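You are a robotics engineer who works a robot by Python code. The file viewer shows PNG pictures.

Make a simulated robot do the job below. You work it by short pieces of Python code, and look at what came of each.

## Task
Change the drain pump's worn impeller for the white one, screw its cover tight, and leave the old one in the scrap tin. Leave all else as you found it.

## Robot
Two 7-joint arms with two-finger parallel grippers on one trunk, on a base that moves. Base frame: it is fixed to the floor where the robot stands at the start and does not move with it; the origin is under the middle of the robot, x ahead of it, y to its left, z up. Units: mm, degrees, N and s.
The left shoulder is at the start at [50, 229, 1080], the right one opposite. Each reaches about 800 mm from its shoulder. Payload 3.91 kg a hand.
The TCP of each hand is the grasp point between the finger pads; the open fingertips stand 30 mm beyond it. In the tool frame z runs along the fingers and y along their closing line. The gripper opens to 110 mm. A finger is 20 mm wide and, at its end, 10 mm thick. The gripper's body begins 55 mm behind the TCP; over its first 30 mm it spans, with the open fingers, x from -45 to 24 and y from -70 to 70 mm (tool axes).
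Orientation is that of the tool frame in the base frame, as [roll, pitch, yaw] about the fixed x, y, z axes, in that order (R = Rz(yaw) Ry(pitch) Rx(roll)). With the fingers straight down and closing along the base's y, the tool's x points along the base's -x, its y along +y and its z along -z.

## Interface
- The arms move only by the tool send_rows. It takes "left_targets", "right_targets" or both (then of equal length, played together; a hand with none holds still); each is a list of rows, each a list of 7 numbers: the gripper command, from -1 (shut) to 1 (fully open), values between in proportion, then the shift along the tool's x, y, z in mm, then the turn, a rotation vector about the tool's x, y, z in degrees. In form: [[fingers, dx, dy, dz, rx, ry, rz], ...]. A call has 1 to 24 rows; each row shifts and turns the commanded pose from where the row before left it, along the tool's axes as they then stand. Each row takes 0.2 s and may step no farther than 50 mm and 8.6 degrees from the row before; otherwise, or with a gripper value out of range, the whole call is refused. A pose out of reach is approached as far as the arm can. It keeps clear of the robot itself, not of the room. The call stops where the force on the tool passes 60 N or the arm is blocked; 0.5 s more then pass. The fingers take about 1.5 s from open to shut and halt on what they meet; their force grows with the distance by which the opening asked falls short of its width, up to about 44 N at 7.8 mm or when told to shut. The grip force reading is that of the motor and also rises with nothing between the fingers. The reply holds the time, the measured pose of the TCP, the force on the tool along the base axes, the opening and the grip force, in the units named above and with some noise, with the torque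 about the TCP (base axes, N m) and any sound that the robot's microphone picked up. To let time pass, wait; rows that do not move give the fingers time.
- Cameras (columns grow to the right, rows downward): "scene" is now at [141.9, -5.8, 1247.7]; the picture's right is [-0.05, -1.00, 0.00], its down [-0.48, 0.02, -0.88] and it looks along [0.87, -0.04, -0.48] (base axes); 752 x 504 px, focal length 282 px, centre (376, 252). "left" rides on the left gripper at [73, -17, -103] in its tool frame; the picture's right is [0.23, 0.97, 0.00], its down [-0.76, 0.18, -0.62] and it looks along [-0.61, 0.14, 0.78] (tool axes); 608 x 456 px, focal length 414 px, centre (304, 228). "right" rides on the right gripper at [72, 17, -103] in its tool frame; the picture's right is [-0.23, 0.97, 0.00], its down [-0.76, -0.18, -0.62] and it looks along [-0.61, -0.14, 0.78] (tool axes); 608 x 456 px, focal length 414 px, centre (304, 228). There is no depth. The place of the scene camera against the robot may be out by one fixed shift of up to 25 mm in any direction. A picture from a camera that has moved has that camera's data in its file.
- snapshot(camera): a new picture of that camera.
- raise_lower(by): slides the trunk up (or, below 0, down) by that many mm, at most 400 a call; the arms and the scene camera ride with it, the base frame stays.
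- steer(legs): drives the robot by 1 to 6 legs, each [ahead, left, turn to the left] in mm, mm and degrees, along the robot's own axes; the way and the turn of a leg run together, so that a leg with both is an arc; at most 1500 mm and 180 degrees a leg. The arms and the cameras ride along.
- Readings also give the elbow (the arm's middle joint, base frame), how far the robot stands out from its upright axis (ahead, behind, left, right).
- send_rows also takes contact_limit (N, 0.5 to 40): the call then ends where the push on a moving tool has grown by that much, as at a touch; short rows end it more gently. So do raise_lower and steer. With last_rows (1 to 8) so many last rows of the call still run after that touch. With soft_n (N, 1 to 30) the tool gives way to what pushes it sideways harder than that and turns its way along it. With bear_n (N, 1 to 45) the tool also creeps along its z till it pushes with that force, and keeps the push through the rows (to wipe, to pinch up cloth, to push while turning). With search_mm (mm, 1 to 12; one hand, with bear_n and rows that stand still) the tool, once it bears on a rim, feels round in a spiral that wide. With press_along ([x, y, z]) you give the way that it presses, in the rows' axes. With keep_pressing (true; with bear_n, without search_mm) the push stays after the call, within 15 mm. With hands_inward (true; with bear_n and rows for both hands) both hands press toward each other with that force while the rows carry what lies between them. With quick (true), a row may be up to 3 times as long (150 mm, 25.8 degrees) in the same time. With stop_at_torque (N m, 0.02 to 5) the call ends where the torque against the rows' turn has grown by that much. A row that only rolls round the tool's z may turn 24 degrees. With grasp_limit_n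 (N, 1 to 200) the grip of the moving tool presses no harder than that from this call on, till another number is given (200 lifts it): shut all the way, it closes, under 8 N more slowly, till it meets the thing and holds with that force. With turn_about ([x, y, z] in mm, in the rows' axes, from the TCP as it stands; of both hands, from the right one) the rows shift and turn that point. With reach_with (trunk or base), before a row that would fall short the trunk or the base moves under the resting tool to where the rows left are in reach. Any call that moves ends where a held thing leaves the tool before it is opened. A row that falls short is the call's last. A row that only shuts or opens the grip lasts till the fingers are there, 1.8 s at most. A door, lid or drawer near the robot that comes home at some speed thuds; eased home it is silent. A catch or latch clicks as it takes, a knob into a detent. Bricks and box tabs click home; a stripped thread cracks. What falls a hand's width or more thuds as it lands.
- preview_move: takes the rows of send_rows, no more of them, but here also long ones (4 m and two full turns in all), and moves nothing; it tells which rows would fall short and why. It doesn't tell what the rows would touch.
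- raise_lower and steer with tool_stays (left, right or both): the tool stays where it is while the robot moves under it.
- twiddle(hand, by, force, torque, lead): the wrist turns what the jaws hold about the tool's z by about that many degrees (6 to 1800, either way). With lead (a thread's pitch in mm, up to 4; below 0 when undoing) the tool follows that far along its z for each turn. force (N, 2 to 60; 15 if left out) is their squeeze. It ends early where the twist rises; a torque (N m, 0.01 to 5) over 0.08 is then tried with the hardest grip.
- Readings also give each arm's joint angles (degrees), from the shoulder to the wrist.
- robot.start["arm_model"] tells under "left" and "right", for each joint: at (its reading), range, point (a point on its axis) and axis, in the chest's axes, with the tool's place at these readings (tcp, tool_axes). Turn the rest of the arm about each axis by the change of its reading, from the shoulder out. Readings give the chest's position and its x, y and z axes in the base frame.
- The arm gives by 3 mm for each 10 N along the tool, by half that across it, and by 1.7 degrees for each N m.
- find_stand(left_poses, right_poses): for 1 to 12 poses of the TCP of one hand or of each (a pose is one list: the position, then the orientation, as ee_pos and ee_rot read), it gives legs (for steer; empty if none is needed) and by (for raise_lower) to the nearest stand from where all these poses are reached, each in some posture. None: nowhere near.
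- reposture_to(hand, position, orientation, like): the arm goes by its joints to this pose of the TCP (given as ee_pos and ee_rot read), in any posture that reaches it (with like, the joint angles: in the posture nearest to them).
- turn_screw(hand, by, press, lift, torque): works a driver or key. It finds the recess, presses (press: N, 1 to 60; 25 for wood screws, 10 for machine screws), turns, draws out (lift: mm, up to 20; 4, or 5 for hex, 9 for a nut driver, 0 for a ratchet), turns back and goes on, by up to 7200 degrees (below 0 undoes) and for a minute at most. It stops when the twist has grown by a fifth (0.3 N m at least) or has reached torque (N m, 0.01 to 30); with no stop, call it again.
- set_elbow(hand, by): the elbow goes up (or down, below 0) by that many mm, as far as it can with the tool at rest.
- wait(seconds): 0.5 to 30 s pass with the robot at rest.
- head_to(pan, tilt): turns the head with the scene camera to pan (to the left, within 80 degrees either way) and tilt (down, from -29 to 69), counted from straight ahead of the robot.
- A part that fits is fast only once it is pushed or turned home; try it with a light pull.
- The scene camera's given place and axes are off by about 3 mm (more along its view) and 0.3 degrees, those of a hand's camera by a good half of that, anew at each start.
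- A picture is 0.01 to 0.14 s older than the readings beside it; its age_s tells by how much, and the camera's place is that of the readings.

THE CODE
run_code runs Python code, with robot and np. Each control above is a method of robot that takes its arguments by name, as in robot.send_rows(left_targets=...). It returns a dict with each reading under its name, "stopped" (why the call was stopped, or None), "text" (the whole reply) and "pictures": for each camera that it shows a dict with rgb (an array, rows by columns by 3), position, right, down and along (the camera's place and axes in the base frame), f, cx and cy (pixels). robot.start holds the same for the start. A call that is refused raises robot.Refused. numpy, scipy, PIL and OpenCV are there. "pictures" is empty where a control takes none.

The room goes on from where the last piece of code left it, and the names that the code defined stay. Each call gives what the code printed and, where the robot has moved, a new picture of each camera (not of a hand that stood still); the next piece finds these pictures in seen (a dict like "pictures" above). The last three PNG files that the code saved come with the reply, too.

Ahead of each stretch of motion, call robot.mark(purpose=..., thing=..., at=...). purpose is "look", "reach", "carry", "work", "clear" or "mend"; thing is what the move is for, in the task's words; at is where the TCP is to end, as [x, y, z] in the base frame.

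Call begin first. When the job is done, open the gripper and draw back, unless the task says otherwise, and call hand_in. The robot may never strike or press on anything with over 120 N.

Request:
begin()

```text
The code runs in /workdir/runs/start0.
clock: 0.0
left_ee_pos: [379.4, 172.9, 1092.3]
left_ee_rot: [-180.0, 0.0, -180.0]
left_wrist_force: [-0.1, 0.5, -0.1]
left_wrist_torque: [0.03, 0.01, 0.0]
left_grip_width: 110.1
left_grip_force: 0.1
left_joint angles: [105.3, 42.4, -69.7, 108.2, -68.0, 114.5, -107.3]
left_elbow: [282.3, 424.8, 1152.3]
right_ee_pos: [375.8, -177.0, 1101.4]
right_ee_rot: [-180.0, 0.0, -180.0]
right_wrist_force: [0.1, 0.2, -0.1]
right_wrist_torque: [0.02, -0.02, 0.0]
right_grip_width: 110.0
right_grip_force: 0.1
right_joint angles: [107.1, 43.0, -70.1, 107.6, -66.5, 115.2, -107.9]
right_elbow: [278.4, -425.5, 1159.3]
trunk travel left (down, up): [-300.0, 203.0]
robot x, y, heading: [-2.7, 1.3, 0.2]
stands out: [424.0, 295.0, 492.0, 495.0]
chest position: [-0.5, 0.2, 1080.6]
chest axes: [[1.0, 0.0, 0.0], [0.0, 1.0, 0.0], [0.0, 0.0, 1.0]]
head pan, tilt: [-2.9, 28.9]
at 0 s; pictures: scene, right, left
```

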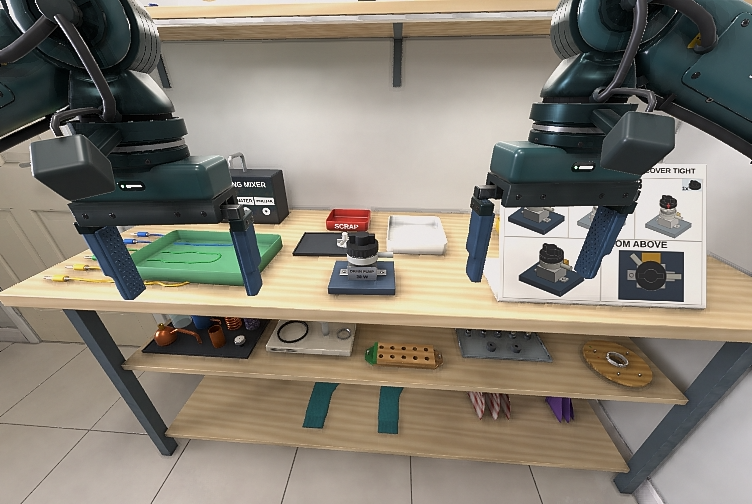

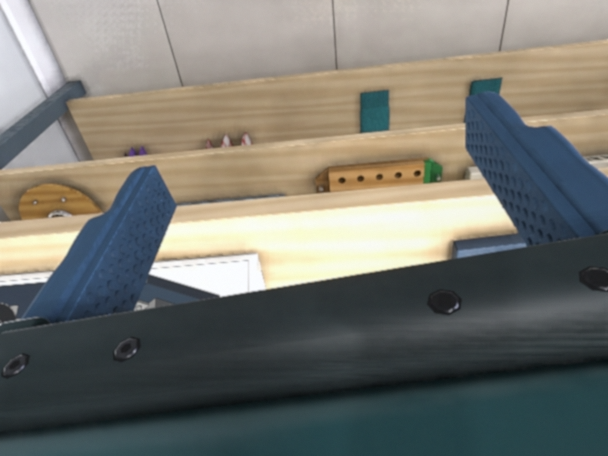

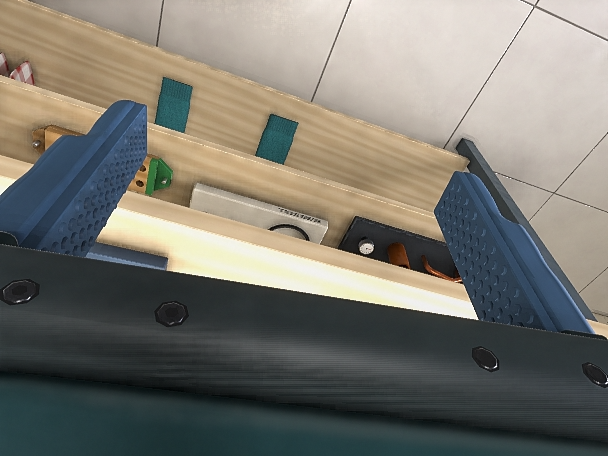

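```python
from PIL import Image
import cv2, json
def sv(rgb,name,box=None,s=4):
    im=Image.fromarray(rgb)
    if box: im=im.crop(box)
    im=im.resize((int(im.width*s),int(im.height*s)),Image.LANCZOS)
    im.save(name)
print(robot.start.keys())
p=robot.start['pictures']['scene']
print({k:v for k,v in p.items() if k!='rgb'})
sv(p['rgb'],'a.png',(280,190,460,310),6)
sv(p['rgb'],'b.png',(480,150,720,320),5)
print(robot.start['arm_model'])
print(robot.start['text'])
```

```text
dict_keys(['stopped', 'text', 'clock', 'left_ee_pos', 'left_ee_rot', 'left_wrist_force', 'left_wrist_torque', 'left_grip_width', 'left_grip_force', 'left_joint angles', 'left_elbow', 'right_ee_pos', 'right_ee_rot', 'right_wrist_force', 'right_wrist_torque', 'right_grip_width', 'right_grip_force', 'right_joint angles', 'right_elbow', 'trunk travel left (down, up)', 'robot x, y, heading', 'stands out', 'chest position', 'chest axes', 'head pan, tilt', 'pictures', 'arm_model'])
{'position': array([ 141.9,   -5.8, 1247.7]), 'right': array([-0.0514, -0.9987,  0.    ]), 'down': array([-0.482 ,  0.0248, -0.8758]), 'along': array([ 0.8747, -0.045 , -0.4826]), 'f': 282.3, 'cx': 376.0, 'cy': 252.0, 'age_s': 0.085}
{'left': {'at': [105.28, 42.42, -69.68, 108.2, -68.05, 114.53, -107.31], 'range': [[-66.0, 170.0], [-23.0, 147.0], [-147.0, 147.0], [2.0, 144.0], [-164.0, 164.0], [-115.0, 115.0], [-172.0, 172.0]], 'point': [[50.0, 164.6, 0.0], [50.0, 229.0, 0.0], [116.2, 291.7, 18.1], [281.1, 424.3, 70.3], [323.9, 349.4, 117.1], [379.0, 172.2, 201.9], [379.1, 172.2, 146.9]], 'axis': [[0.0, -1.0, 0.0], [-0.2635, 0.0, 0.9647], [-0.7121, -0.6746, -0.1945], [0.4731, -0.2563, -0.8429], [-0.2703, 0.8684, -0.4158], [0.9546, 0.2979, 0.0016], [-0.0017, 0.0002, 1.0]], 'slides': [False, False, False, False, False, False, False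], 'tcp': [379.3, 172.2, 11.9], 'tool_axes': [[-1.0, -0.0005, -0.0017], [-0.0005, 1.0, -0.0002], [0.0017, -0.0002, -1.0]]}, 'right': {'at': [107.14, 43.05, -70.11, 107.55, -66.54, 115.16, -107.92], 'range': [[-66.0, 170.0], [-23.0, 147.0], [-147.0, 147.0], [2.0, 144.0], [-164.0, 164.0], [-115.0, 115.0], [-172.0, 172.0]], 'point': [[50.0, -164.6, 0.0], [50.0, -229.0, 0.0], [114.9, -292.5, 20.0], [276.7, -426.9, 77.0], [319.9, -353.1, 125.1], [376.8, -177.4, 211.8], [376.8, -177.4, 156.8]], 'axis': [[0.0, -1.0, 0.0], [0.2946, 0.0, -0.9556], [0.6983, -0.6826, 0.2153], [-0.499, -0.2486, 0.8302], [0.2786, 0.8611, 0.4253], [-0.9514, 0.3079, -0.0001], [0.0001, 0.0001, -1.0]], 'slides': [False, False, False, False, False, False, False], 'tcp': [376.8, -177.4, 21.8], 'tool_axes': [[-1.0, 0.0002, -0.0001], [0.0002, 1.0, 0.0001], [0.0001, 0.0001, -1.0]]}}
clock: 0.0
left_ee_pos: [379.4, 172.9, 1092.3]
left_ee_rot: [-180.0, 0.0, -180.0]
left_wrist_force: [-0.1, 0.5, -0.1]
left_wrist_torque: [0.03, 0.01, 0.0]
left_grip_width: 110.1
left_grip_force: 0.1
left_joint angles: [105.3, 42.4, -69.7, 108.2, -68.0, 114.5, -107.3]
left_elbow: [282.3, 424.8, 1152.3]
right_ee_pos: [375.8, -177.0, 1101.4]
right_ee_rot: [-180.0, 0.0, -180.0]
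right_wrist_force: [0.1, 0.2, -0.1]
right_wrist_torque: [0.02, -0.02, 0.0]
right_grip_width: 110.0
right_grip_force: 0.1
right_joint angles: [107.1, 43.0, -70.1, 107.6, -66.5, 115.2, -107.9]
right_elbow: [278.4, -425.5, 1159.3]
trunk travel left (down, up): [-300.0, 203.0]
robot x, y, heading: [-2.7, 1.3, 0.2]
stands out: [424.0, 295.0, 492.0, 495.0]
chest position: [-0.5, 0.2, 1080.6]
chest axes: [[1.0, 0.0, 0.0], [0.0, 1.0, 0.0], [0.0, 0.0, 1.0]]
head pan, tilt: [-2.9, 28.9]
at 0 s; pictures: a.png, b.png
```

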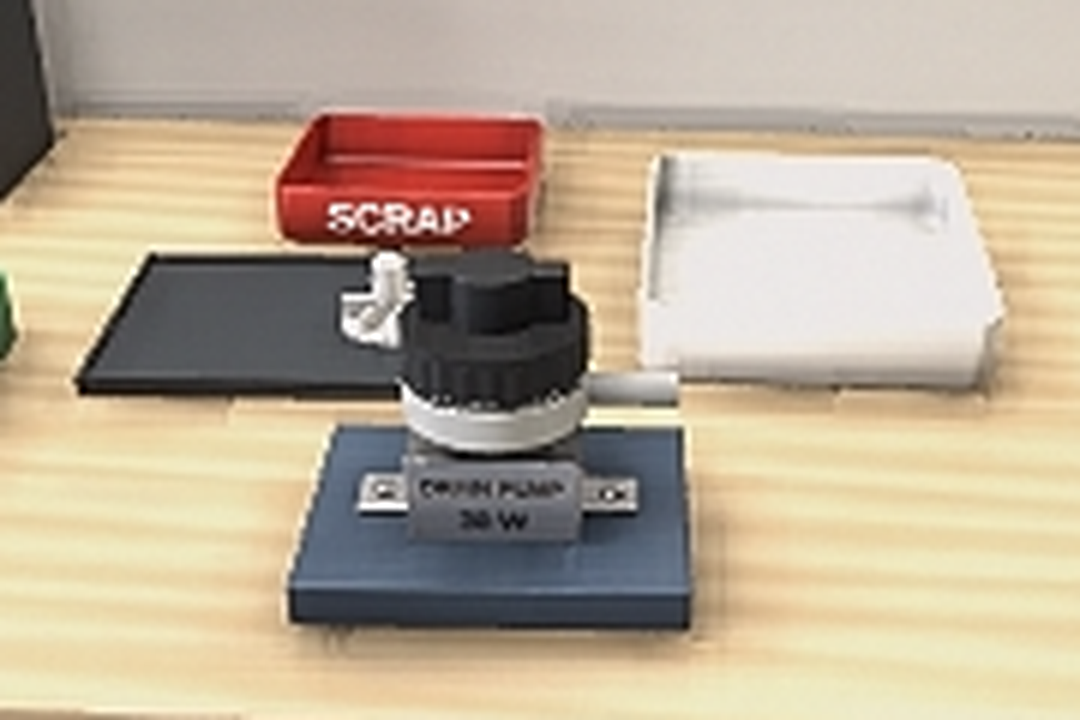

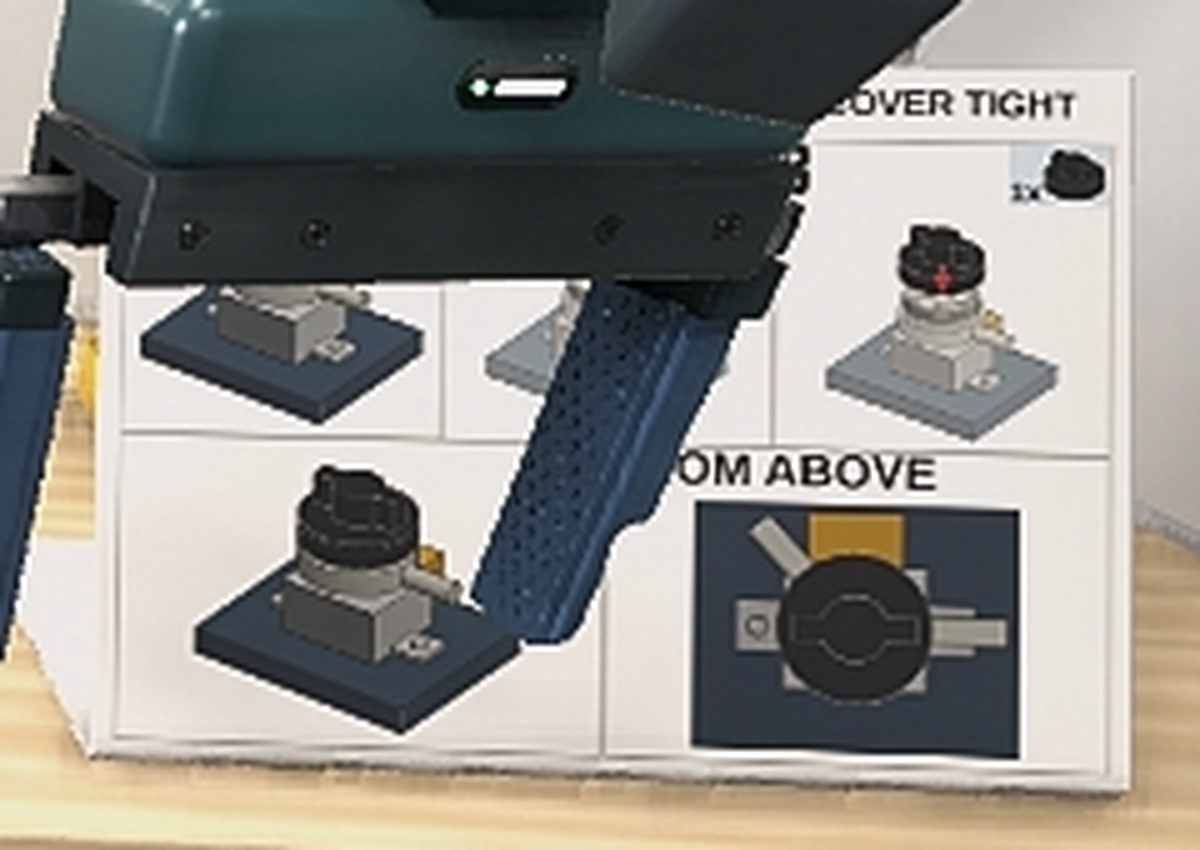

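```python
from scipy.spatial.transform import Rotation as Rot
def ray(p,u,v):
    d=np.array(p['along'])+np.array(p['right'])*(u-p['cx'])/p['f']+np.array(p['down'])*(v-p['cy'])/p['f']
    return np.array(p['position'],float),d/np.linalg.norm(d)
def onz(p,u,v,z):
    o,d=ray(p,u,v); return o+d*(z-o[2])/d[2]
def proj(p,X):
    d=np.array(X,float)-p['position']; a=d@p['along']
    return np.array([p['cx']+p['f']*(d@p['right'])/a,p['cy']+p['f']*(d@p['down'])/a])
def tri(obs):
    A=np.zeros((3,3));b=np.zeros(3)
    for p,u,v in obs:
        o,d=ray(p,u,v);M=np.eye(3)-np.outer(d,d);A+=M;b+=M@o
    X=np.linalg.solve(A,b)
    return X,[np.round(proj(p,X)-[u,v],1) for p,u,v in obs]
P0=robot.start['pictures']
sv(P0['right']['rgb'],'a.png',(400,180,608,300),5)
sv(P0['left']['rgb'],'b.png',(40,200,240,320),5)
for k in P0: print(k,{a:b for a,b in P0[k].items() if a!='rgb'})
```

```text
scene {'position': array([ 141.9,   -5.8, 1247.7]), 'right': array([-0.0514, -0.9987,  0.    ]), 'down': array([-0.482 ,  0.0248, -0.8758]), 'along': array([ 0.8747, -0.045 , -0.4826]), 'f': 282.3, 'cx': 376.0, 'cy': 252.0, 'age_s': 0.085}
right {'position': array([ 304. , -159.6, 1206.9]), 'right': array([ 2.280e-01,  9.737e-01, -8.000e-04]), 'down': array([ 0.761 , -0.1776,  0.624 ]), 'along': array([ 0.6074, -0.1429, -0.7815]), 'f': 413.8, 'cx': 304.0, 'cy': 228.0, 'age_s': 0.094}
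left {'position': array([ 307. ,  155.6, 1196.2]), 'right': array([-0.228 ,  0.9736, -0.0011]), 'down': array([0.7608, 0.1789, 0.6238]), 'along': array([ 0.6075,  0.1414, -0.7816]), 'f': 413.8, 'cx': 304.0, 'cy': 228.0, 'age_s': 0.09}
at 0 s; pictures: a.png, b.png
```

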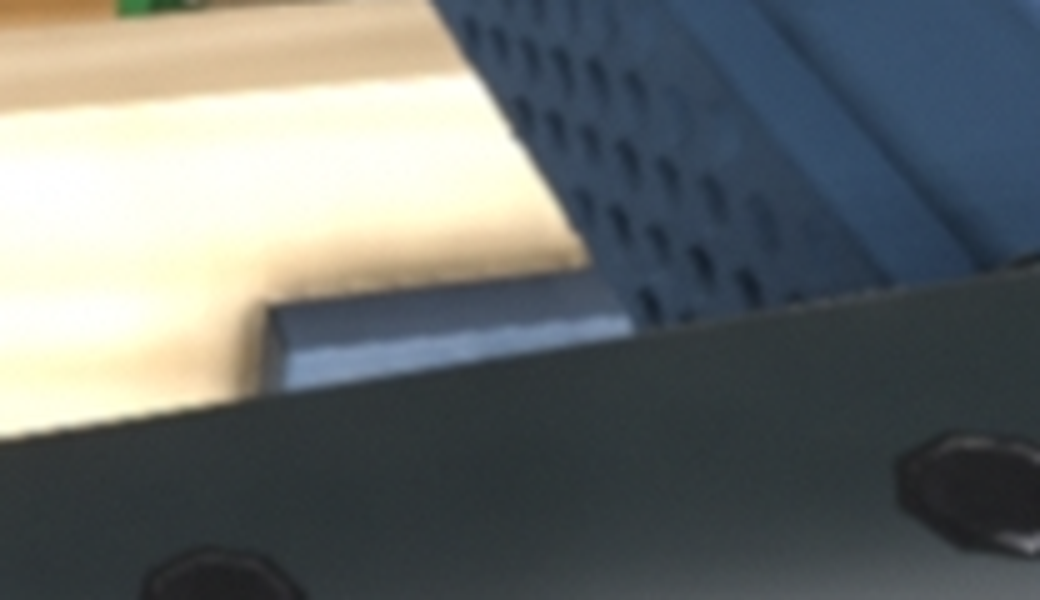

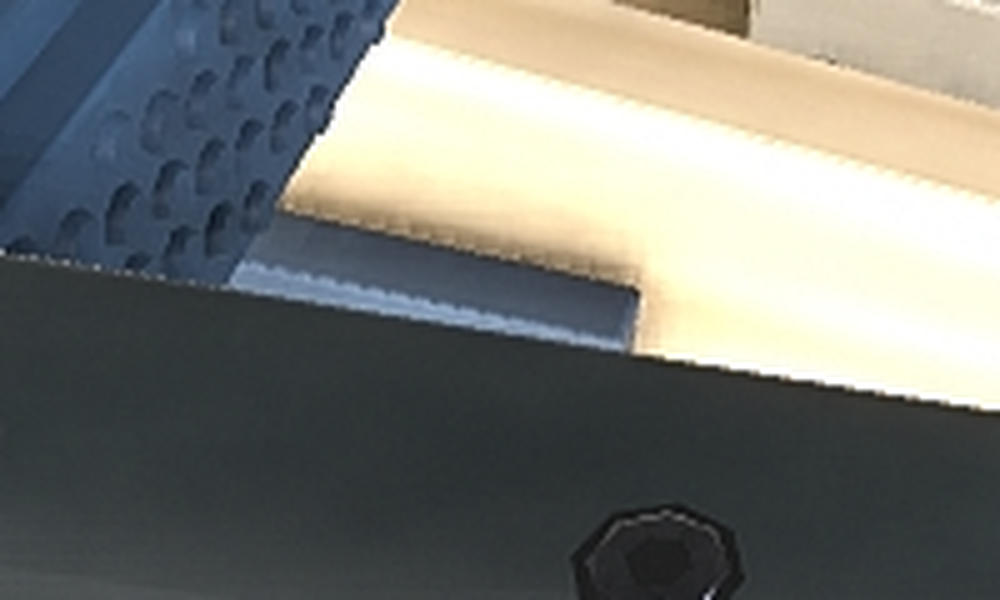

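```python
S=P0['scene']
# pixel conventions: coordinate = edge-based
a=tri([(S,280+690/6,190+628/6),(P0['right'],400+270/5,180+305/5)])
b=tri([(S,280+290/6,190+622/6),(P0['left'],40+640/5,200+290/5)])
print(a,b)
a=tri([(S,280+690/6,190+595/6),(P0['right'],400+287/5,180+352/5)]);print(a)
for z in (860,880,900):
  print(z,onz(P0['right'],400+270/5,180+305/5,z),onz(P0['left'],40+640/5,200+290/5,z))
# other features
print(tri([(S,372,355),(P0['right'],433,172),(P0['left'],160,176)]))
print(tri([(S,379,432),(P0['right'],388,90),(P0['left'],163,77)]))
```

```text
(array([610.1986657 , -71.01772597, 883.75262969]), [array([0.7, 1.2]), array([1.9, 2.2])]) (array([651.92272518,  76.67595979, 858.09817952]), [array([-1.,  2.]), array([-2.7,  3.4])])
(array([612.64434138, -70.93413929, 895.86776592]), [array([0.7, 1.3]), array([2. , 2.4])])
860 [628.94868501 -66.53297898 860.        ] [643.92085479  79.94978749 860.        ]
880 [610.21425521 -71.8986187  880.        ] [623.8779723   84.45009757 880.        ]
900 [591.4798254  -77.26425842 900.        ] [603.8350898   88.95040765 900.        ]
(array([757.45316148, -17.99808243, 536.22615012]), [array([-2.2,  1.3]), array([-0.6,  3.7]), array([-2.6, -2.1])])
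(array([652.31683285, -54.27041181, 330.40748872]), [array([ 4. , -3.9]), array([ 1.8, -3.1]), array([ 4.8, -1.1])])
at 0 s; pictures: none, as the robot has not moved
```

```python
def Rm(rot): return Rot.from_euler('xyz',rot,degrees=True).as_matrix()
st=robot.start
im=Image.fromarray(S['rgb']).resize((752*4,504*4),Image.LANCZOS)
from PIL import ImageDraw
d=ImageDraw.Draw(im)
for h in ('left','right'):
    R=Rm(st[h+'_ee_rot']);t=np.array(st[h+'_ee_pos'])
    for sy in (-1,1):
        for dx in (-10,10):
            for yy in (55,65):
                X=t+R@np.array([dx,sy*yy,30]);u=proj(S,X)*4
                d.ellipse([u[0]-2,u[1]-2,u[0]+2,u[1]+2],fill='red')
im.crop((80*4,230*4,290*4,330*4)).save('a.png')
im.crop((440*4,220*4,650*4,320*4)).save('b.png')
for n,(u,v) in dict(plateFR=(395,294.7),plateFL=(328.3,293.7),matFL=(293,255.5),matBL=(305,234),tinFL=(327,231),tinFR=(368,231.5),trayFL=(387,252),trayFR=(443,255),imp=(342.5,246),cardL=(498,301),cardR=(706,309),edgeL=(100,302),edgeR=(600,325),greenFR=(260,283),wall=(400,212)).items():
    print(n,np.round(onz(S,u,v,870)))
```

```text
plateFR [632. -72. 870.]
plateFL [643.  73. 870.]
matFL [818. 185. 870.]
matBL [955. 175. 870.]
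tinFL [974. 109. 870.]
tinFR [963. -22. 870.]
trayFL [825. -71. 870.]
trayFR [ 800. -222.  870.]
imp [867.  54. 870.]
cardL [ 599. -287.  870.]
cardR [ 553. -697.  870.]
edgeL [639. 548. 870.]
edgeR [ 520. -448.  870.]
greenFR [692. 234. 870.]
wall [1131. -146.  870.]
at 0 s; pictures: a.png, b.png
```

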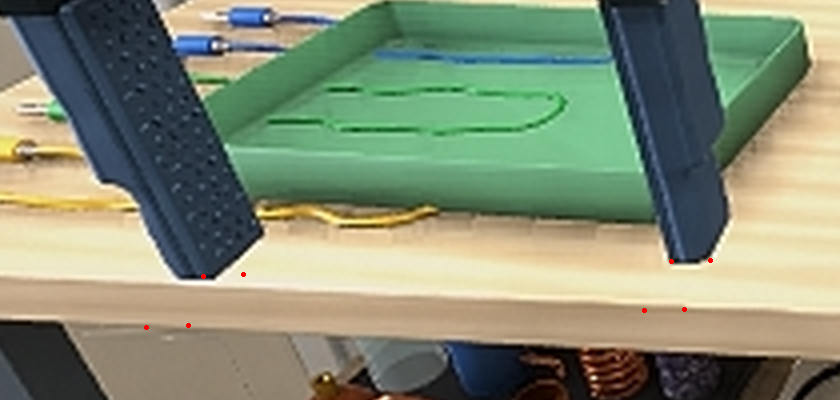

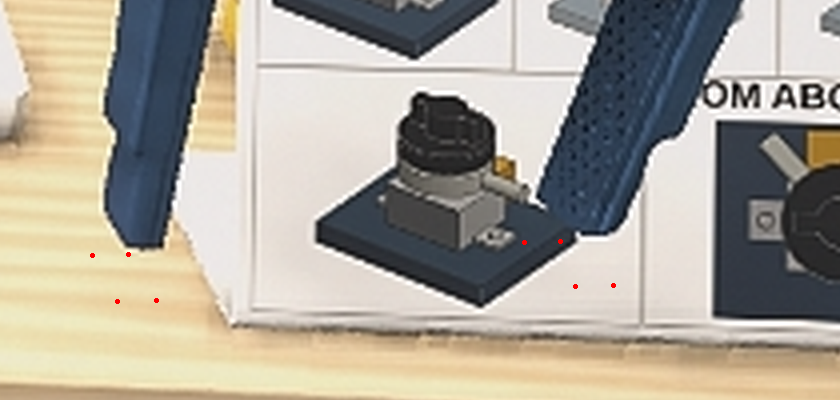

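```python
from scipy.optimize import least_squares
L=np.array(st['left_ee_pos']);Rr=np.array(st['right_ee_pos'])
pts=[(L+[-10,55,-30],(80+213/4,230+280/4)),(L+[-10,65,-30],(80+178/4,230+278/4)),(L+[10,55,-30],(80+263/4,230+237/4)),
(L+[-10,-55,-30],(80+673/4,230+262/4)),(L+[-10,-65,-30],(80+711/4,230+262/4)),(L+[10,-65,-30],(80+730/4,230+215/4)),
(Rr+[-10,65,-30],(440+127/4,220+247/4)),(Rr+[-10,55,-30],(440+163/4,220+247/4)),(Rr+[10,65,-30],(440+105/4,220+205/4)),
(Rr+[-10,-55,-30],(440+580/4,220+235/4)),(Rr+[-10,-65,-30],(440+614/4,220+233/4)),(Rr+[10,-55,-30],(440+538/4,220+200/4))]
def f(o):
    p=dict(S);p['position']=S['position']+o
    return np.concatenate([proj(p,X)-u for X,u in pts])
r=least_squares(f,np.zeros(3));print(r.x,np.round(r.fun,1))
OFF=r.x
def fix(p):
    q=dict(p);q['position']=np.array(p['position'])+OFF;return q
S2=fix(S)
print(tri([(S2,280+690/6,190+628/6),(P0['right'],400+270/5,180+305/5)]))
print(tri([(S2,280+290/6,190+622/6),(P0['left'],40+640/5,200+290/5)]))
print(tri([(S2,280+690/6,190+595/6),(P0['right'],400+287/5,180+352/5)]))
print(tri([(S2,372,355),(P0['right'],433,172),(P0['left'],160,176)]))
```

```text
[-8.55125053  4.47866636 -8.81940892] [ 0.9 -1.3 -0.8 -0.5  1.6 -2.4 -1.6 -0.3 -1.1 -0.6  0.1 -0.3  0.5  1.4
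  1.1  1.1 -0.4  1.2  0.4  1.   1.1  1.2 -1.8 -0.6]
(array([626.86055329, -67.57298459, 860.36425817]), [array([-0.3, -0.6]), array([-0.9, -1. ])])
(array([650.91588848,  78.89736078, 850.88596783]), [array([ 0.3, -0.7]), array([ 1. , -1.2])])
(array([629.32831289, -67.49814731, 873.25527932]), [array([-0.3, -0.6]), array([-0.8, -1. ])])
(array([761.38704199, -16.66445798, 524.03499993]), [array([-1.3, -1.1]), array([-1.4,  1.9]), array([-0.1, -3.6])])
at 0 s; pictures: none, as the robot has not moved
```

```python
ZB=857
for n,(u,v) in dict(plateFR=(395,294.7),plateFL=(328.3,293.7),matFL=(293,255.5),matBL=(305,234),tinFL=(327,231),tinFR=(368,231.5),trayFL=(387,252),trayFR=(443,255),imp=(342.5,245),cardL=(498,301),cardR=(706,309),edgeL=(100,302),edgeR=(600,325),greenFR=(260,283),wall=(400,212)).items():
    print(n,np.round(onz(S2,u,v,ZB)))
print('plate top',[np.round(onz(S2,280+u/6,190+v/6,ZB+14)) for u,v in [(290,590),(690,595),(684,430),(335,428)]])
for z in (940,950,960,970,980): print(z,np.round(onz(S2,280+492/6,190+268/6,z)))
for z in (890,900,910): print('imp',z,np.round(onz(S2,280+388/6,190+260/6,z)))
for z in (880,890,900): print('tin',z,[np.round(onz(S2,280+u/6,190+v/6,z)) for u,v in [(278,187),(535,192),(545,120),(320,115)]])
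for x in (600,650,700,750):
    o,dd=ray(S2,706,164);print('cardtop',np.round(o+dd*(x-o[0])/dd[0]))
for x in (700,800,900,1000):
    o,dd=ray(S2,400,10);print('shelf',np.round(o+dd*(x-o[0])/dd[0]))
print(robot.find_stand(left_poses=[[720,0,930,180,0,180],[1020,50,930,180,0,180],[880,55,890,180,0,180]],right_poses=[[720,0,960,180,0,180],[720,0,1020,180,0,180]]))
```

```text
plateFR [629. -69. 857.]
plateFL [640.  78. 857.]
matFL [817. 191. 857.]
matBL [955. 182. 857.]
tinFL [974. 114. 857.]
tinFR [964. -18. 857.]
trayFL [824. -68. 857.]
trayFR [ 799. -220.  857.]
imp [873.  59. 857.]
cardL [ 596. -286.  857.]
cardR [ 549. -701.  857.]
edgeL [636. 559. 857.]
edgeR [ 515. -449.  857.]
greenFR [689. 242. 857.]
wall [1133. -143.  857.]
plate top [array([641.,  77., 871.]), array([630., -68., 871.]), array([747., -79., 871.]), array([756.,  69., 871.])]
940 [765.   1. 940.]
950 [744.   1. 950.]
960 [723.   1. 960.]
970 [702.   1. 970.]
980 [681.   0. 980.]
imp 890 [883.  51. 890.]
imp 900 [861.  50. 900.]
imp 910 [840.  48. 910.]
tin 880 [array([1002.,  117.,  880.]), array([988., -23., 880.]), array([1098.,  -32.,  880.]), array([1114.,  104.,  880.])]
tin 890 [array([978., 114., 890.]), array([964., -22., 890.]), array([1072.,  -31.,  890.]), array([1087.,  101.,  890.])]
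tin 900 [array([953., 111., 900.]), array([940., -22., 900.]), array([1045.,  -31.,  900.]), array([1059.,   98.,  900.])]
cardtop [ 600. -591. 1138.]
cardtop [ 650. -655. 1127.]
cardtop [ 700. -718. 1116.]
cardtop [ 750. -781. 1105.]
shelf [ 700.  -68. 1357.]
shelf [ 800.  -80. 1378.]
shelf [ 900.  -92. 1399.]
shelf [1000. -103. 1420.]
{'stopped': None, 'text': 'legs: [[375.0, 150.0, 0.0], [0.0, 0.0, -30.0]]\nby: 0.0', 'legs': [[375.0, 150.0, 0.0], [0.0, 0.0, -30.0]], 'by': 0.0, 'pictures': {}}
at 0 s; pictures: scene
```

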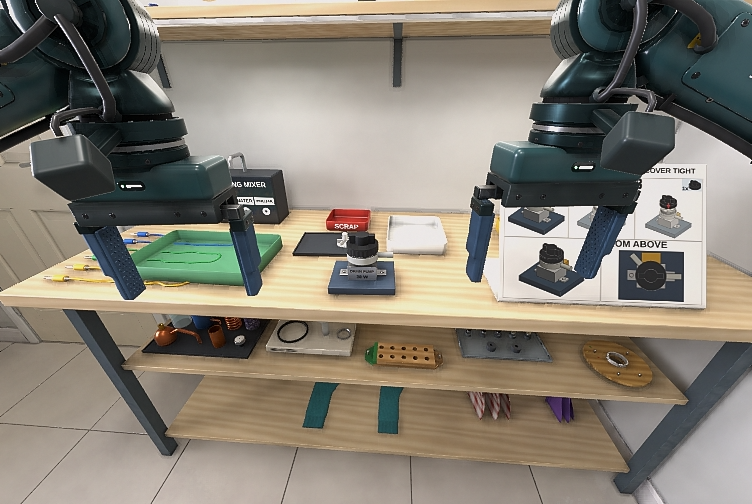

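```python
print('legs',onz(S2,170,456,0),onz(S2,622,492,0))
print('rag corners',tri([(S2,379,432),(P0['right'],388,91),(P0['left'],163,77)]),tri([(S2,398,434),(P0['right'],361,93),]+[(S2,398,434)]) if 0 else '')
print(tri([(S2,303,427),(P0['left'],298,123)]),tri([(S2,322,428),(P0['left'],271,114),(P0['right'],502,79)]))
print(tri([(S2,378,432),(P0['left'],192,87),(P0['right'],388,91)]),tri([(S2,398,433),(P0['left'],163,77),(P0['right'],361,93)]))
print('bottom shelf corner',tri([(S2,167,435),(P0['left'],468,158)]),tri([(S2,628,472),(P0['right'],67,101)]))
for z in (130,160,200): print(z,onz(S2,400,452,z))
for z in (480,500,520): print(z,onz(S2,400,381,z))
for lp in ([[700,0,930,180,0,180],[875,55,890,180,0,180]],[[700,0,930,180,0,180],[875,55,890,180,0,180],[1000,50,915,180,-35,180]],[[700,0,930,180,0,180],[875,55,890,180,0,180],[1000,50,915,180,35,180]]):
    print(robot.find_stand(left_poses=lp,right_poses=[[700,0,960,180,0,180],[700,0,1020,180,0,180]])['text'])
print(Rm([180,35,180])[:,2])
```

```text
legs [759.62516958 777.9937983    0.        ] [ 557.49062854 -904.05132746    0.        ]
rag corners (array([655.07778291, -53.52640004, 316.41627563]), [array([ 4.9, -6.6]), array([ 1.2, -5.3]), array([ 6.8, -2. ])]) 
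(array([798.65845126, 254.22063129,  84.97919675]), [array([ 0.5, -0.6]), array([ 0.8, -0.6])]) (array([678.99602737, 163.45878543, 322.10681649]), [array([-5.6, -7.7]), array([-1.6, -4.6]), array([-8.1, -4.6])])
(array([740.38075208, -38.65532884, 133.68649595]), [array([-0.4, -1.4]), array([ 0.7, -1.7]), array([-0.9,  0.2])]) (array([ 725.48249965, -109.96423486,  146.60761153]), [array([-1. , -1.3]), array([ 0.2, -2.2]), array([-1.2,  0.7])])
bottom shelf corner (array([791.98276692, 777.17488697,  87.1433449 ]), [array([ 0.2, -0.1]), array([ 0.2, -0.1])]) (array([ 582.96491138, -906.38201232,   86.15253912]), [array([-0.9, -0.4]), array([-1. , -0.3])])
130 [ 664.98178007 -114.24805837  130.        ]
160 [ 650.5988149  -111.19290368  160.        ]
200 [ 631.42152801 -107.11936408  200.        ]
480 [ 692.1683651  -103.24924985  480.        ]
500 [ 677.44089356 -100.56297964  500.        ]
520 [662.71342201 -97.87670943 520.        ]
legs: [[375.0, 75.0, 0.0], [0.0, 0.0, -15.0]]
by: 0.0
legs: [[375.0, 150.0, 0.0], [0.0, 0.0, -60.0]]
by: 100.0
legs: [[375.0, 75.0, 0.0], [0.0, 0.0, -15.0]]
by: 0.0
[ 5.73576436e-01  5.22218252e-17 -8.19152044e-01]
at 0 s; pictures: scene
```

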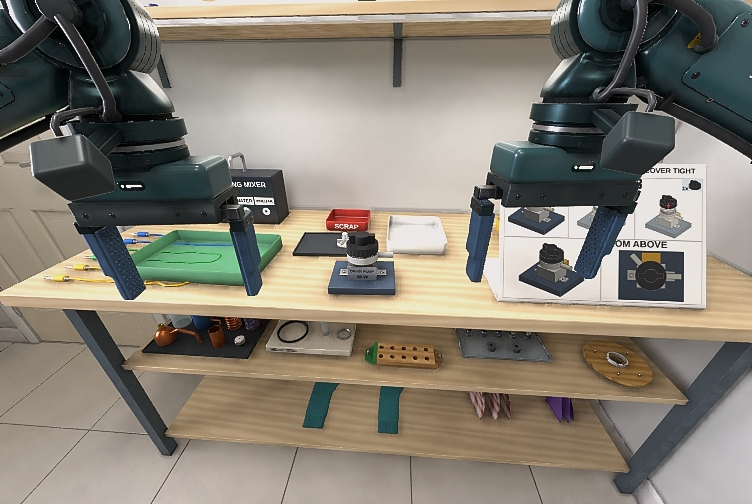

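```python
AM=robot.start['arm_model']
def fk(h,q):
    m=AM[h];R=np.eye(3);t=np.zeros(3);pts=[]
    for i in range(7):
        a=np.array(m['axis'][i]);a=a/np.linalg.norm(a);p=np.array(m['point'][i])
        pts.append(R@p+t)
        Ri=Rot.from_rotvec(a*np.radians(q[i]-m['at'][i])).as_matrix()
        t=R@(p-Ri@p)+t;R=R@Ri
    return R@np.array(m['tcp'])+t,R@np.array(m['tool_axes']).T,pts
def ik(h,X,Rt,q0=None,stand=(0,0,0,1080.6)):
    Rb=Rot.from_euler('z',stand[2],degrees=True).as_matrix();c=np.array([stand[0],stand[1],stand[3]])
    Xc=Rb.T@(np.array(X)-c);Rc=Rb.T@Rt
    q0=np.array(AM[h]['at'] if q0 is None else q0,float);rg=np.array(AM[h]['range'])
    q0=np.clip(q0,rg[:,0]+.1,rg[:,1]-.1)
    def f(q):
        p,R,_=fk(h,q)
        return np.r_[p-Xc,200*Rot.from_matrix(R@Rc.T).as_rotvec(),0.01*(q-q0)]
    r=least_squares(f,q0,bounds=(rg[:,0],rg[:,1]))
    return np.round(r.x),round(np.linalg.norm(r.fun[:6]),1),np.round(Rb@fk(h,r.x)[2][3]+c)
def RD(yaw=0,tilt=0):  # fingers down, hand heading yaw (0: camera towards the robot), tilt: fingers lean forward
    return Rot.from_euler('z',yaw,degrees=True).as_matrix()@Rm([180,tilt,180])
for stand in [(330,20,-12,1080),(340,0,-7,1080),(350,30,-15,1080),(340,0,-10,1130)]:
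    print(stand)
    for h,X,R in [('right',[695,0,965],RD(0)),('right',[695,0,1060],RD(0)),('left',[695,0,945],RD(0)),('left',[695,0,1040],RD(0)),('left',[875,55,900],RD(0)),('left',[875,55,990],RD(0)),('left',[1000,50,905],RD(-10,25)),('left',[1000,50,960],RD(-10,25)),('right',[600,-200,1050],RD(0))]:
        print(' ',h,X,*ik(h,X,R,stand=stand))
```

```text
(330, 20, -12, 1080)
  right [695, 0, 965] [ 96.   6. -83.  98. -83.  97. -99.] 0.0 [ 630. -291. 1116.]
  right [695, 0, 1060] [ 106.    4.  -76.   91.  -73.  104. -101.] 0.0 [ 620. -281. 1172.]
  left [695, 0, 945] [ 92.  27. -81. 115. -85.  98. -79.] 0.0 [ 731.  295. 1091.]
  left [695, 0, 1040] [103.  25. -76. 109. -72. 104. -80.] 0.0 [ 724.  289. 1150.]
  left [875, 55, 900] [  88.   31.  -85.   83.  -92.   94. -116.] 0.0 [ 726.  316. 1072.]
  left [875, 55, 990] [  96.   29.  -81.   80.  -86.  102. -117.] 0.0 [ 726.  308. 1114.]
  left [1000, 50, 905] [  89.   27.  -90.   70. -109.   72. -133.] 0.0 [ 731.  297. 1078.]
  left [1000, 50, 960] [  94.   27.  -88.   69. -105.   78. -135.] 0.0 [ 730.  295. 1103.]
  right [600, -200, 1050] [ 103.   46.  -69.  126.  -64.  108. -106.] 0.0 [ 504. -466. 1138.]
(340, 0, -7, 1080)
  right [695, 0, 965] [ 96.   8. -82. 102. -82.  97. -92.] 0.0 [ 664. -296. 1115.]
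  right [695, 0, 1060] [107.   7. -76.  95. -72. 104. -95.] 0.0 [ 653. -288. 1174.]
  left [695, 0, 945] [ 92.  25. -81. 116. -84.  98. -82.] 0.0 [ 719.  297. 1092.]
  left [695, 0, 1040] [103.  23. -76. 109. -72. 104. -83.] 0.0 [ 712.  290. 1152.]
  left [875, 55, 900] [  88.   27.  -85.   82.  -92.   93. -118.] 0.0 [ 715.  309. 1073.]
  left [875, 55, 990] [  97.   26.  -82.   79.  -86.  102. -119.] 0.0 [ 715.  302. 1116.]
  left [1000, 50, 905] [  90.   23.  -90.   68. -108.   72. -135.] 0.0 [ 721.  288. 1078.]
  left [1000, 50, 960] [  95.   23.  -88.   67. -104.   77. -137.] 0.0 [ 720.  286. 1104.]
  right [600, -200, 1050] [105.  49. -68. 131. -60. 107. -98.] 0.0 [ 542. -479. 1143.]
(350, 30, -15, 1080)
  right [695, 0, 965] [ 96.   5. -82. 101. -82.  97. -98.] 0.0 [ 635. -292. 1116.]
  right [695, 0, 1060] [ 107.    4.  -76.   94.  -72.  103. -100.] 0.0 [ 625. -282. 1174.]
  left [695, 0, 945] [ 92.  28. -81. 120. -84.  98. -73.] 0.0 [ 764.  290. 1092.]
  left [695, 0, 1040] [104.  27. -76. 113. -70. 103. -74.] 0.0 [ 756.  285. 1155.]
  left [875, 55, 900] [  87.   36.  -84.   91.  -92.   94. -110.] 0.0 [ 754.  330. 1069.]
  left [875, 55, 990] [  96.   34.  -80.   88.  -86.  103. -110.] 0.0 [ 755.  322. 1110.]
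  left [1000, 50, 905] [  89.   33.  -89.   79. -111.   75. -126.] 0.0 [ 758.  317. 1076.]
  left [1000, 50, 960] [  94.   33.  -87.   78. -107.   80. -129.] 0.0 [ 758.  315. 1100.]
  right [600, -200, 1050] [ 103.   46.  -68.  127.  -63.  108. -107.] 0.0 [ 499. -464. 1138.]
(340, 0, -10, 1130)
  right [695, 0, 965] [ 91.   5. -86. 101. -89.  94. -94.] 0.0 [ 654. -297. 1135.]
  right [695, 0, 1060] [101.   5. -79.  97. -77. 100. -95.] 0.0 [ 648. -292. 1195.]
  left [695, 0, 945] [ 85.  29. -84. 119. -92.  95. -80.] 0.0 [ 728.  298. 1109.]
  left [695, 0, 1040] [ 97.  28. -78. 116. -77. 101. -80.] 0.0 [ 728.  293. 1170.]
  left [875, 55, 900] [  83.   32.  -87.   85.  -96.   89. -117.] 0.0 [ 722.  314. 1099.]
  left [875, 55, 990] [  91.   32.  -83.   85.  -89.   98. -116.] 0.0 [ 724.  312. 1139.]
  left [1000, 50, 905] [  85.   28.  -91.   72. -112.   68. -132.] 0.0 [ 729.  294. 1104.]
  left [1000, 50, 960] [  90.   28.  -89.   73. -108.   73. -133.] 0.0 [ 729.  296. 1129.]
  right [600, -200, 1050] [  98.   47.  -72.  134.  -69.  103. -100.] 0.0 [ 531. -484. 1167.]
at 0 s; pictures: none, as the robot has not moved
```

```python
robot.mark(purpose="reach",thing="drain pump's cover",at=[647,-218,1101])
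r=robot.steer(legs=[[322,92,-15]])
print(r['text'])
r=robot.head_to(pan=-5,tilt=42)
print(r['text'])
```

```text
clock: 2.5
left_ee_pos: [745.7, 115.2, 1091.9]
left_ee_rot: [179.9, 0.0, 164.7]
left_wrist_force: [-0.8, 0.2, -0.2]
left_wrist_torque: [0.0, 0.01, -0.02]
left_grip_width: 110.1
left_grip_force: 0.1
left_joint angles: [105.3, 42.4, -69.7, 108.2, -68.1, 114.5, -107.3]
left_elbow: [718.8, 381.5, 1149.3]
right_ee_pos: [652.5, -222.7, 1101.6]
right_ee_rot: [-180.0, 0.1, 164.8]
right_wrist_force: [0.4, -0.1, 0.2]
right_wrist_torque: [-0.04, 0.03, 0.0]
right_grip_width: 110.0
right_grip_force: 0.1
right_joint angles: [107.1, 43.0, -70.1, 107.6, -66.5, 115.2, -107.9]
right_elbow: [490.6, -434.9, 1159.1]
trunk travel left (down, up): [-300.0, 203.0]
robot x, y, heading: [336.6, 52.5, -15.4]
stands out: [424.0, 295.0, 492.0, 495.0]
chest position: [335.3, 47.6, 1080.0]
chest axes: [[0.965, -0.2622, -0.0002], [0.2622, 0.965, 0.0], [0.0002, 0.0, 1.0]]
head pan, tilt: [-2.9, 28.9]
clock: 3.7
left_ee_pos: [746.1, 115.3, 1092.0]
left_ee_rot: [179.9, 0.0, 164.7]
left_wrist_force: [0.5, 0.6, -0.8]
left_wrist_torque: [0.0, -0.02, -0.02]
left_grip_width: 110.1
left_grip_force: 0.1
left_joint angles: [105.3, 42.4, -69.7, 108.2, -68.0, 114.5, -107.3]
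left_elbow: [718.8, 381.5, 1149.3]
right_ee_pos: [652.8, -222.8, 1101.6]
right_ee_rot: [-180.0, 0.1, 164.8]
right_wrist_force: [-0.1, 0.2, -0.2]
right_wrist_torque: [0.0, 0.0, 0.01]
right_grip_width: 110.0
right_grip_force: 0.2
right_joint angles: [107.1, 43.1, -70.1, 107.6, -66.5, 115.2, -107.9]
right_elbow: [490.7, -436.2, 1156.4]
trunk travel left (down, up): [-300.0, 203.0]
robot x, y, heading: [337.1, 52.5, -15.4]
stands out: [424.0, 295.0, 492.0, 495.0]
chest position: [335.6, 47.6, 1080.0]
chest axes: [[0.965, -0.2624, 0.0], [0.2624, 0.965, 0.0], [0.0, 0.0, 1.0]]
head pan, tilt: [-5.1, 42.1]
at 4 s; pictures: scene, right, left
```

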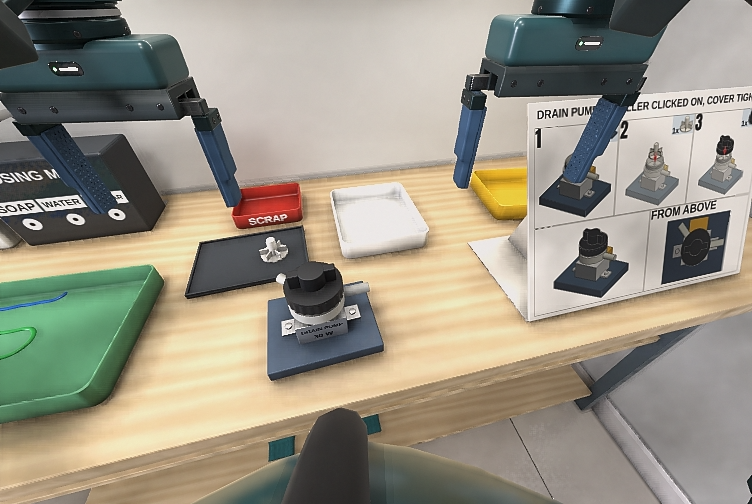

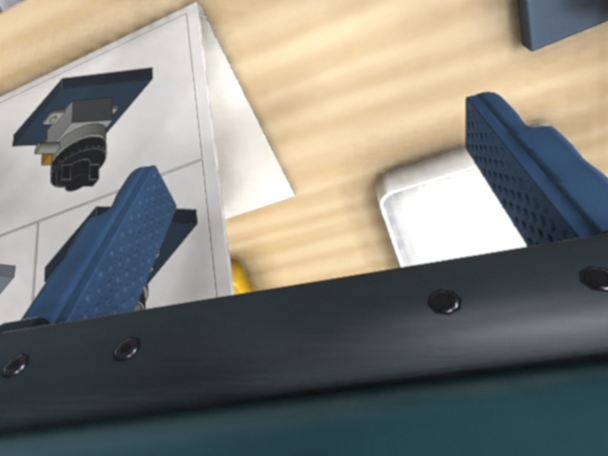

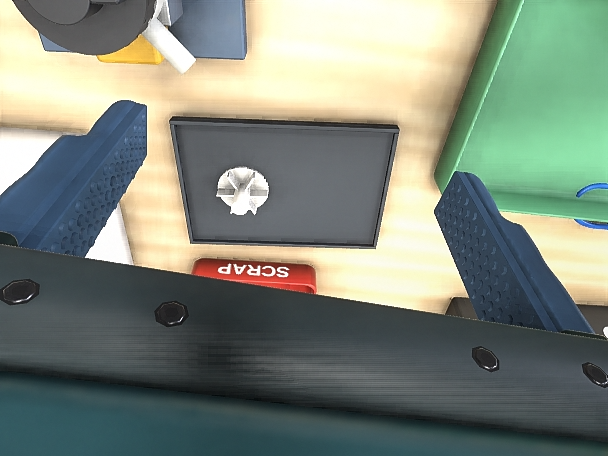

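```python
P1=dict(seen)
for k in P1: print(k,{a:b for a,b in P1[k].items() if a!='rgb'})
sv(P1['scene']['rgb'],'a.png',(240,220,400,390),6)
sv(P1['scene']['rgb'],'b.png',(520,80,752,320),4.5)
sv(P1['left']['rgb'],'c.png',(0,0,300,240),4)
```

```text
scene {'position': array([ 459.8,    5.1, 1222.8]), 'right': array([-0.3467, -0.938 ,  0.    ]), 'down': array([-0.6286,  0.2323, -0.7422]), 'along': array([ 0.6962, -0.2573, -0.6701]), 'f': 282.3, 'cx': 376.0, 'cy': 252.0, 'age_s': 0.066}
right {'position': array([ 588.1, -187.3, 1204.2]), 'right': array([0.4764, 0.8792, 0.0015]), 'down': array([ 0.6868, -0.3732,  0.6238]), 'along': array([ 0.549 , -0.2961, -0.7816]), 'f': 413.8, 'cx': 304.0, 'cy': 228.0, 'age_s': 0.075}
left {'position': array([ 672.5,  118.5, 1195.8]), 'right': array([ 3.570e-02,  9.994e-01, -7.000e-04]), 'down': array([ 0.7798, -0.0274,  0.6254]), 'along': array([ 0.625 , -0.0229, -0.7803]), 'f': 413.8, 'cx': 304.0, 'cy': 228.0, 'age_s': 0.07}
at 4 s; pictures: a.png, b.png, c.png
```

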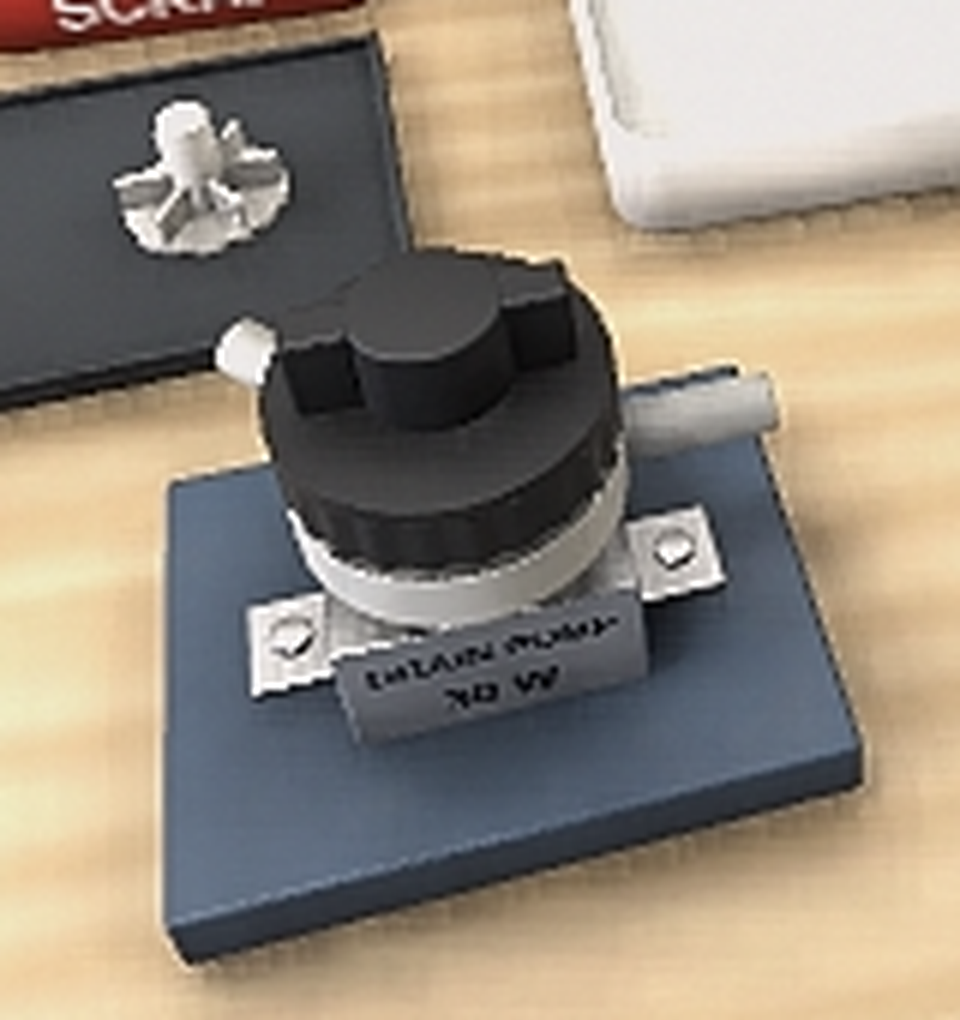

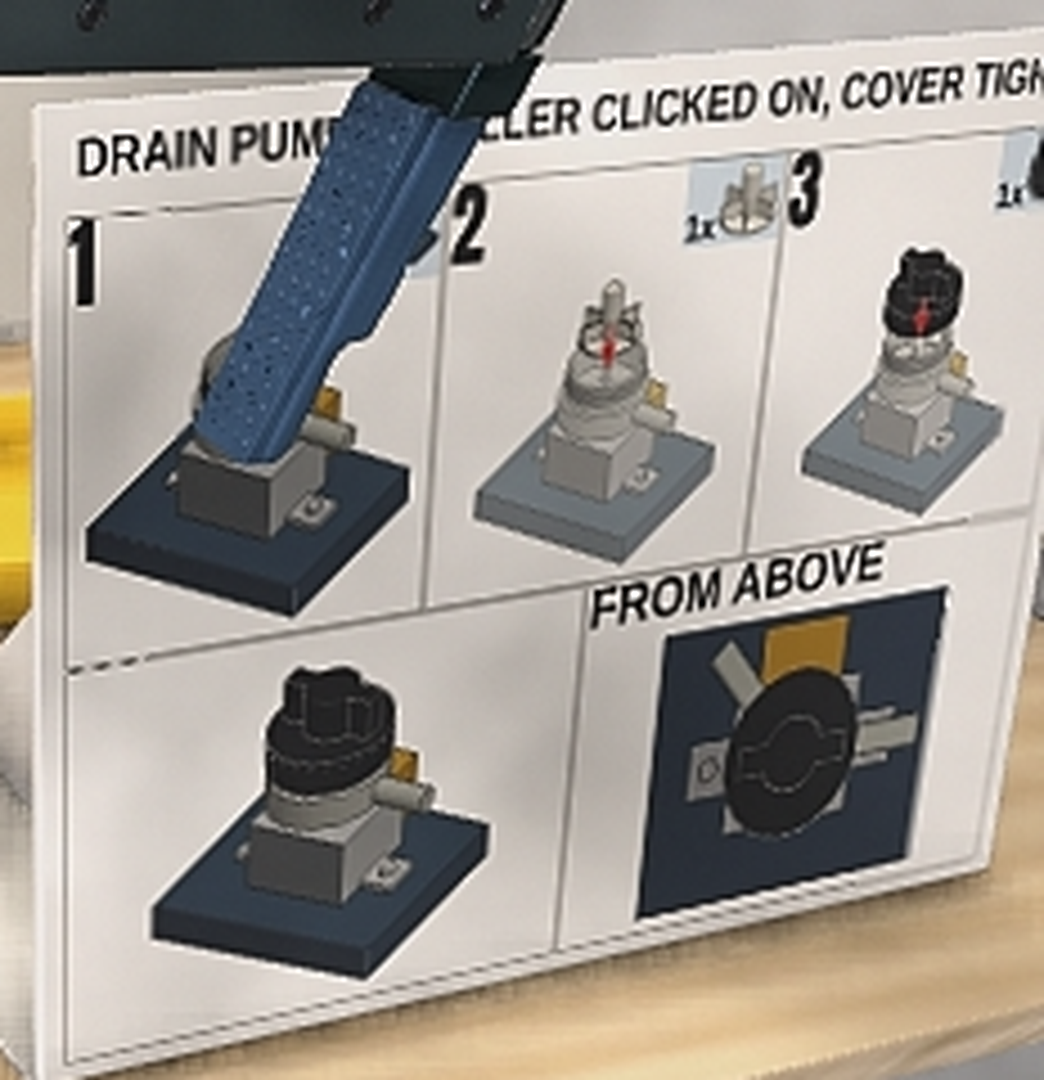

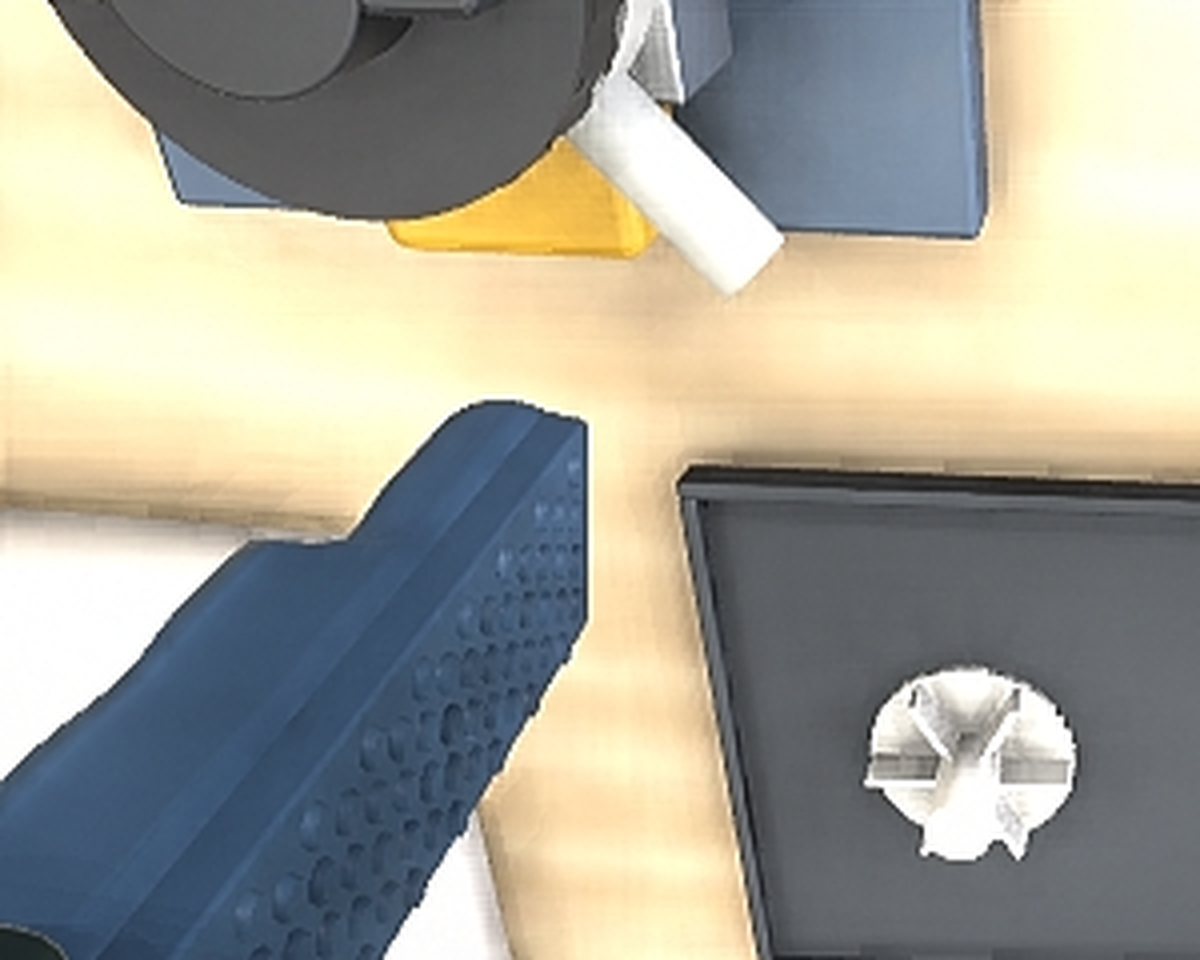

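```python
sv(P1['scene']['rgb'],'a.png',(170,170,340,310),7)
sv(P1['left']['rgb'],'b.png',(160,100,410,300),5)
sv(P1['right']['rgb'],'c.png',(480,0,608,80),7)
```

```text
at 4 s; pictures: a.png, b.png, c.png
```

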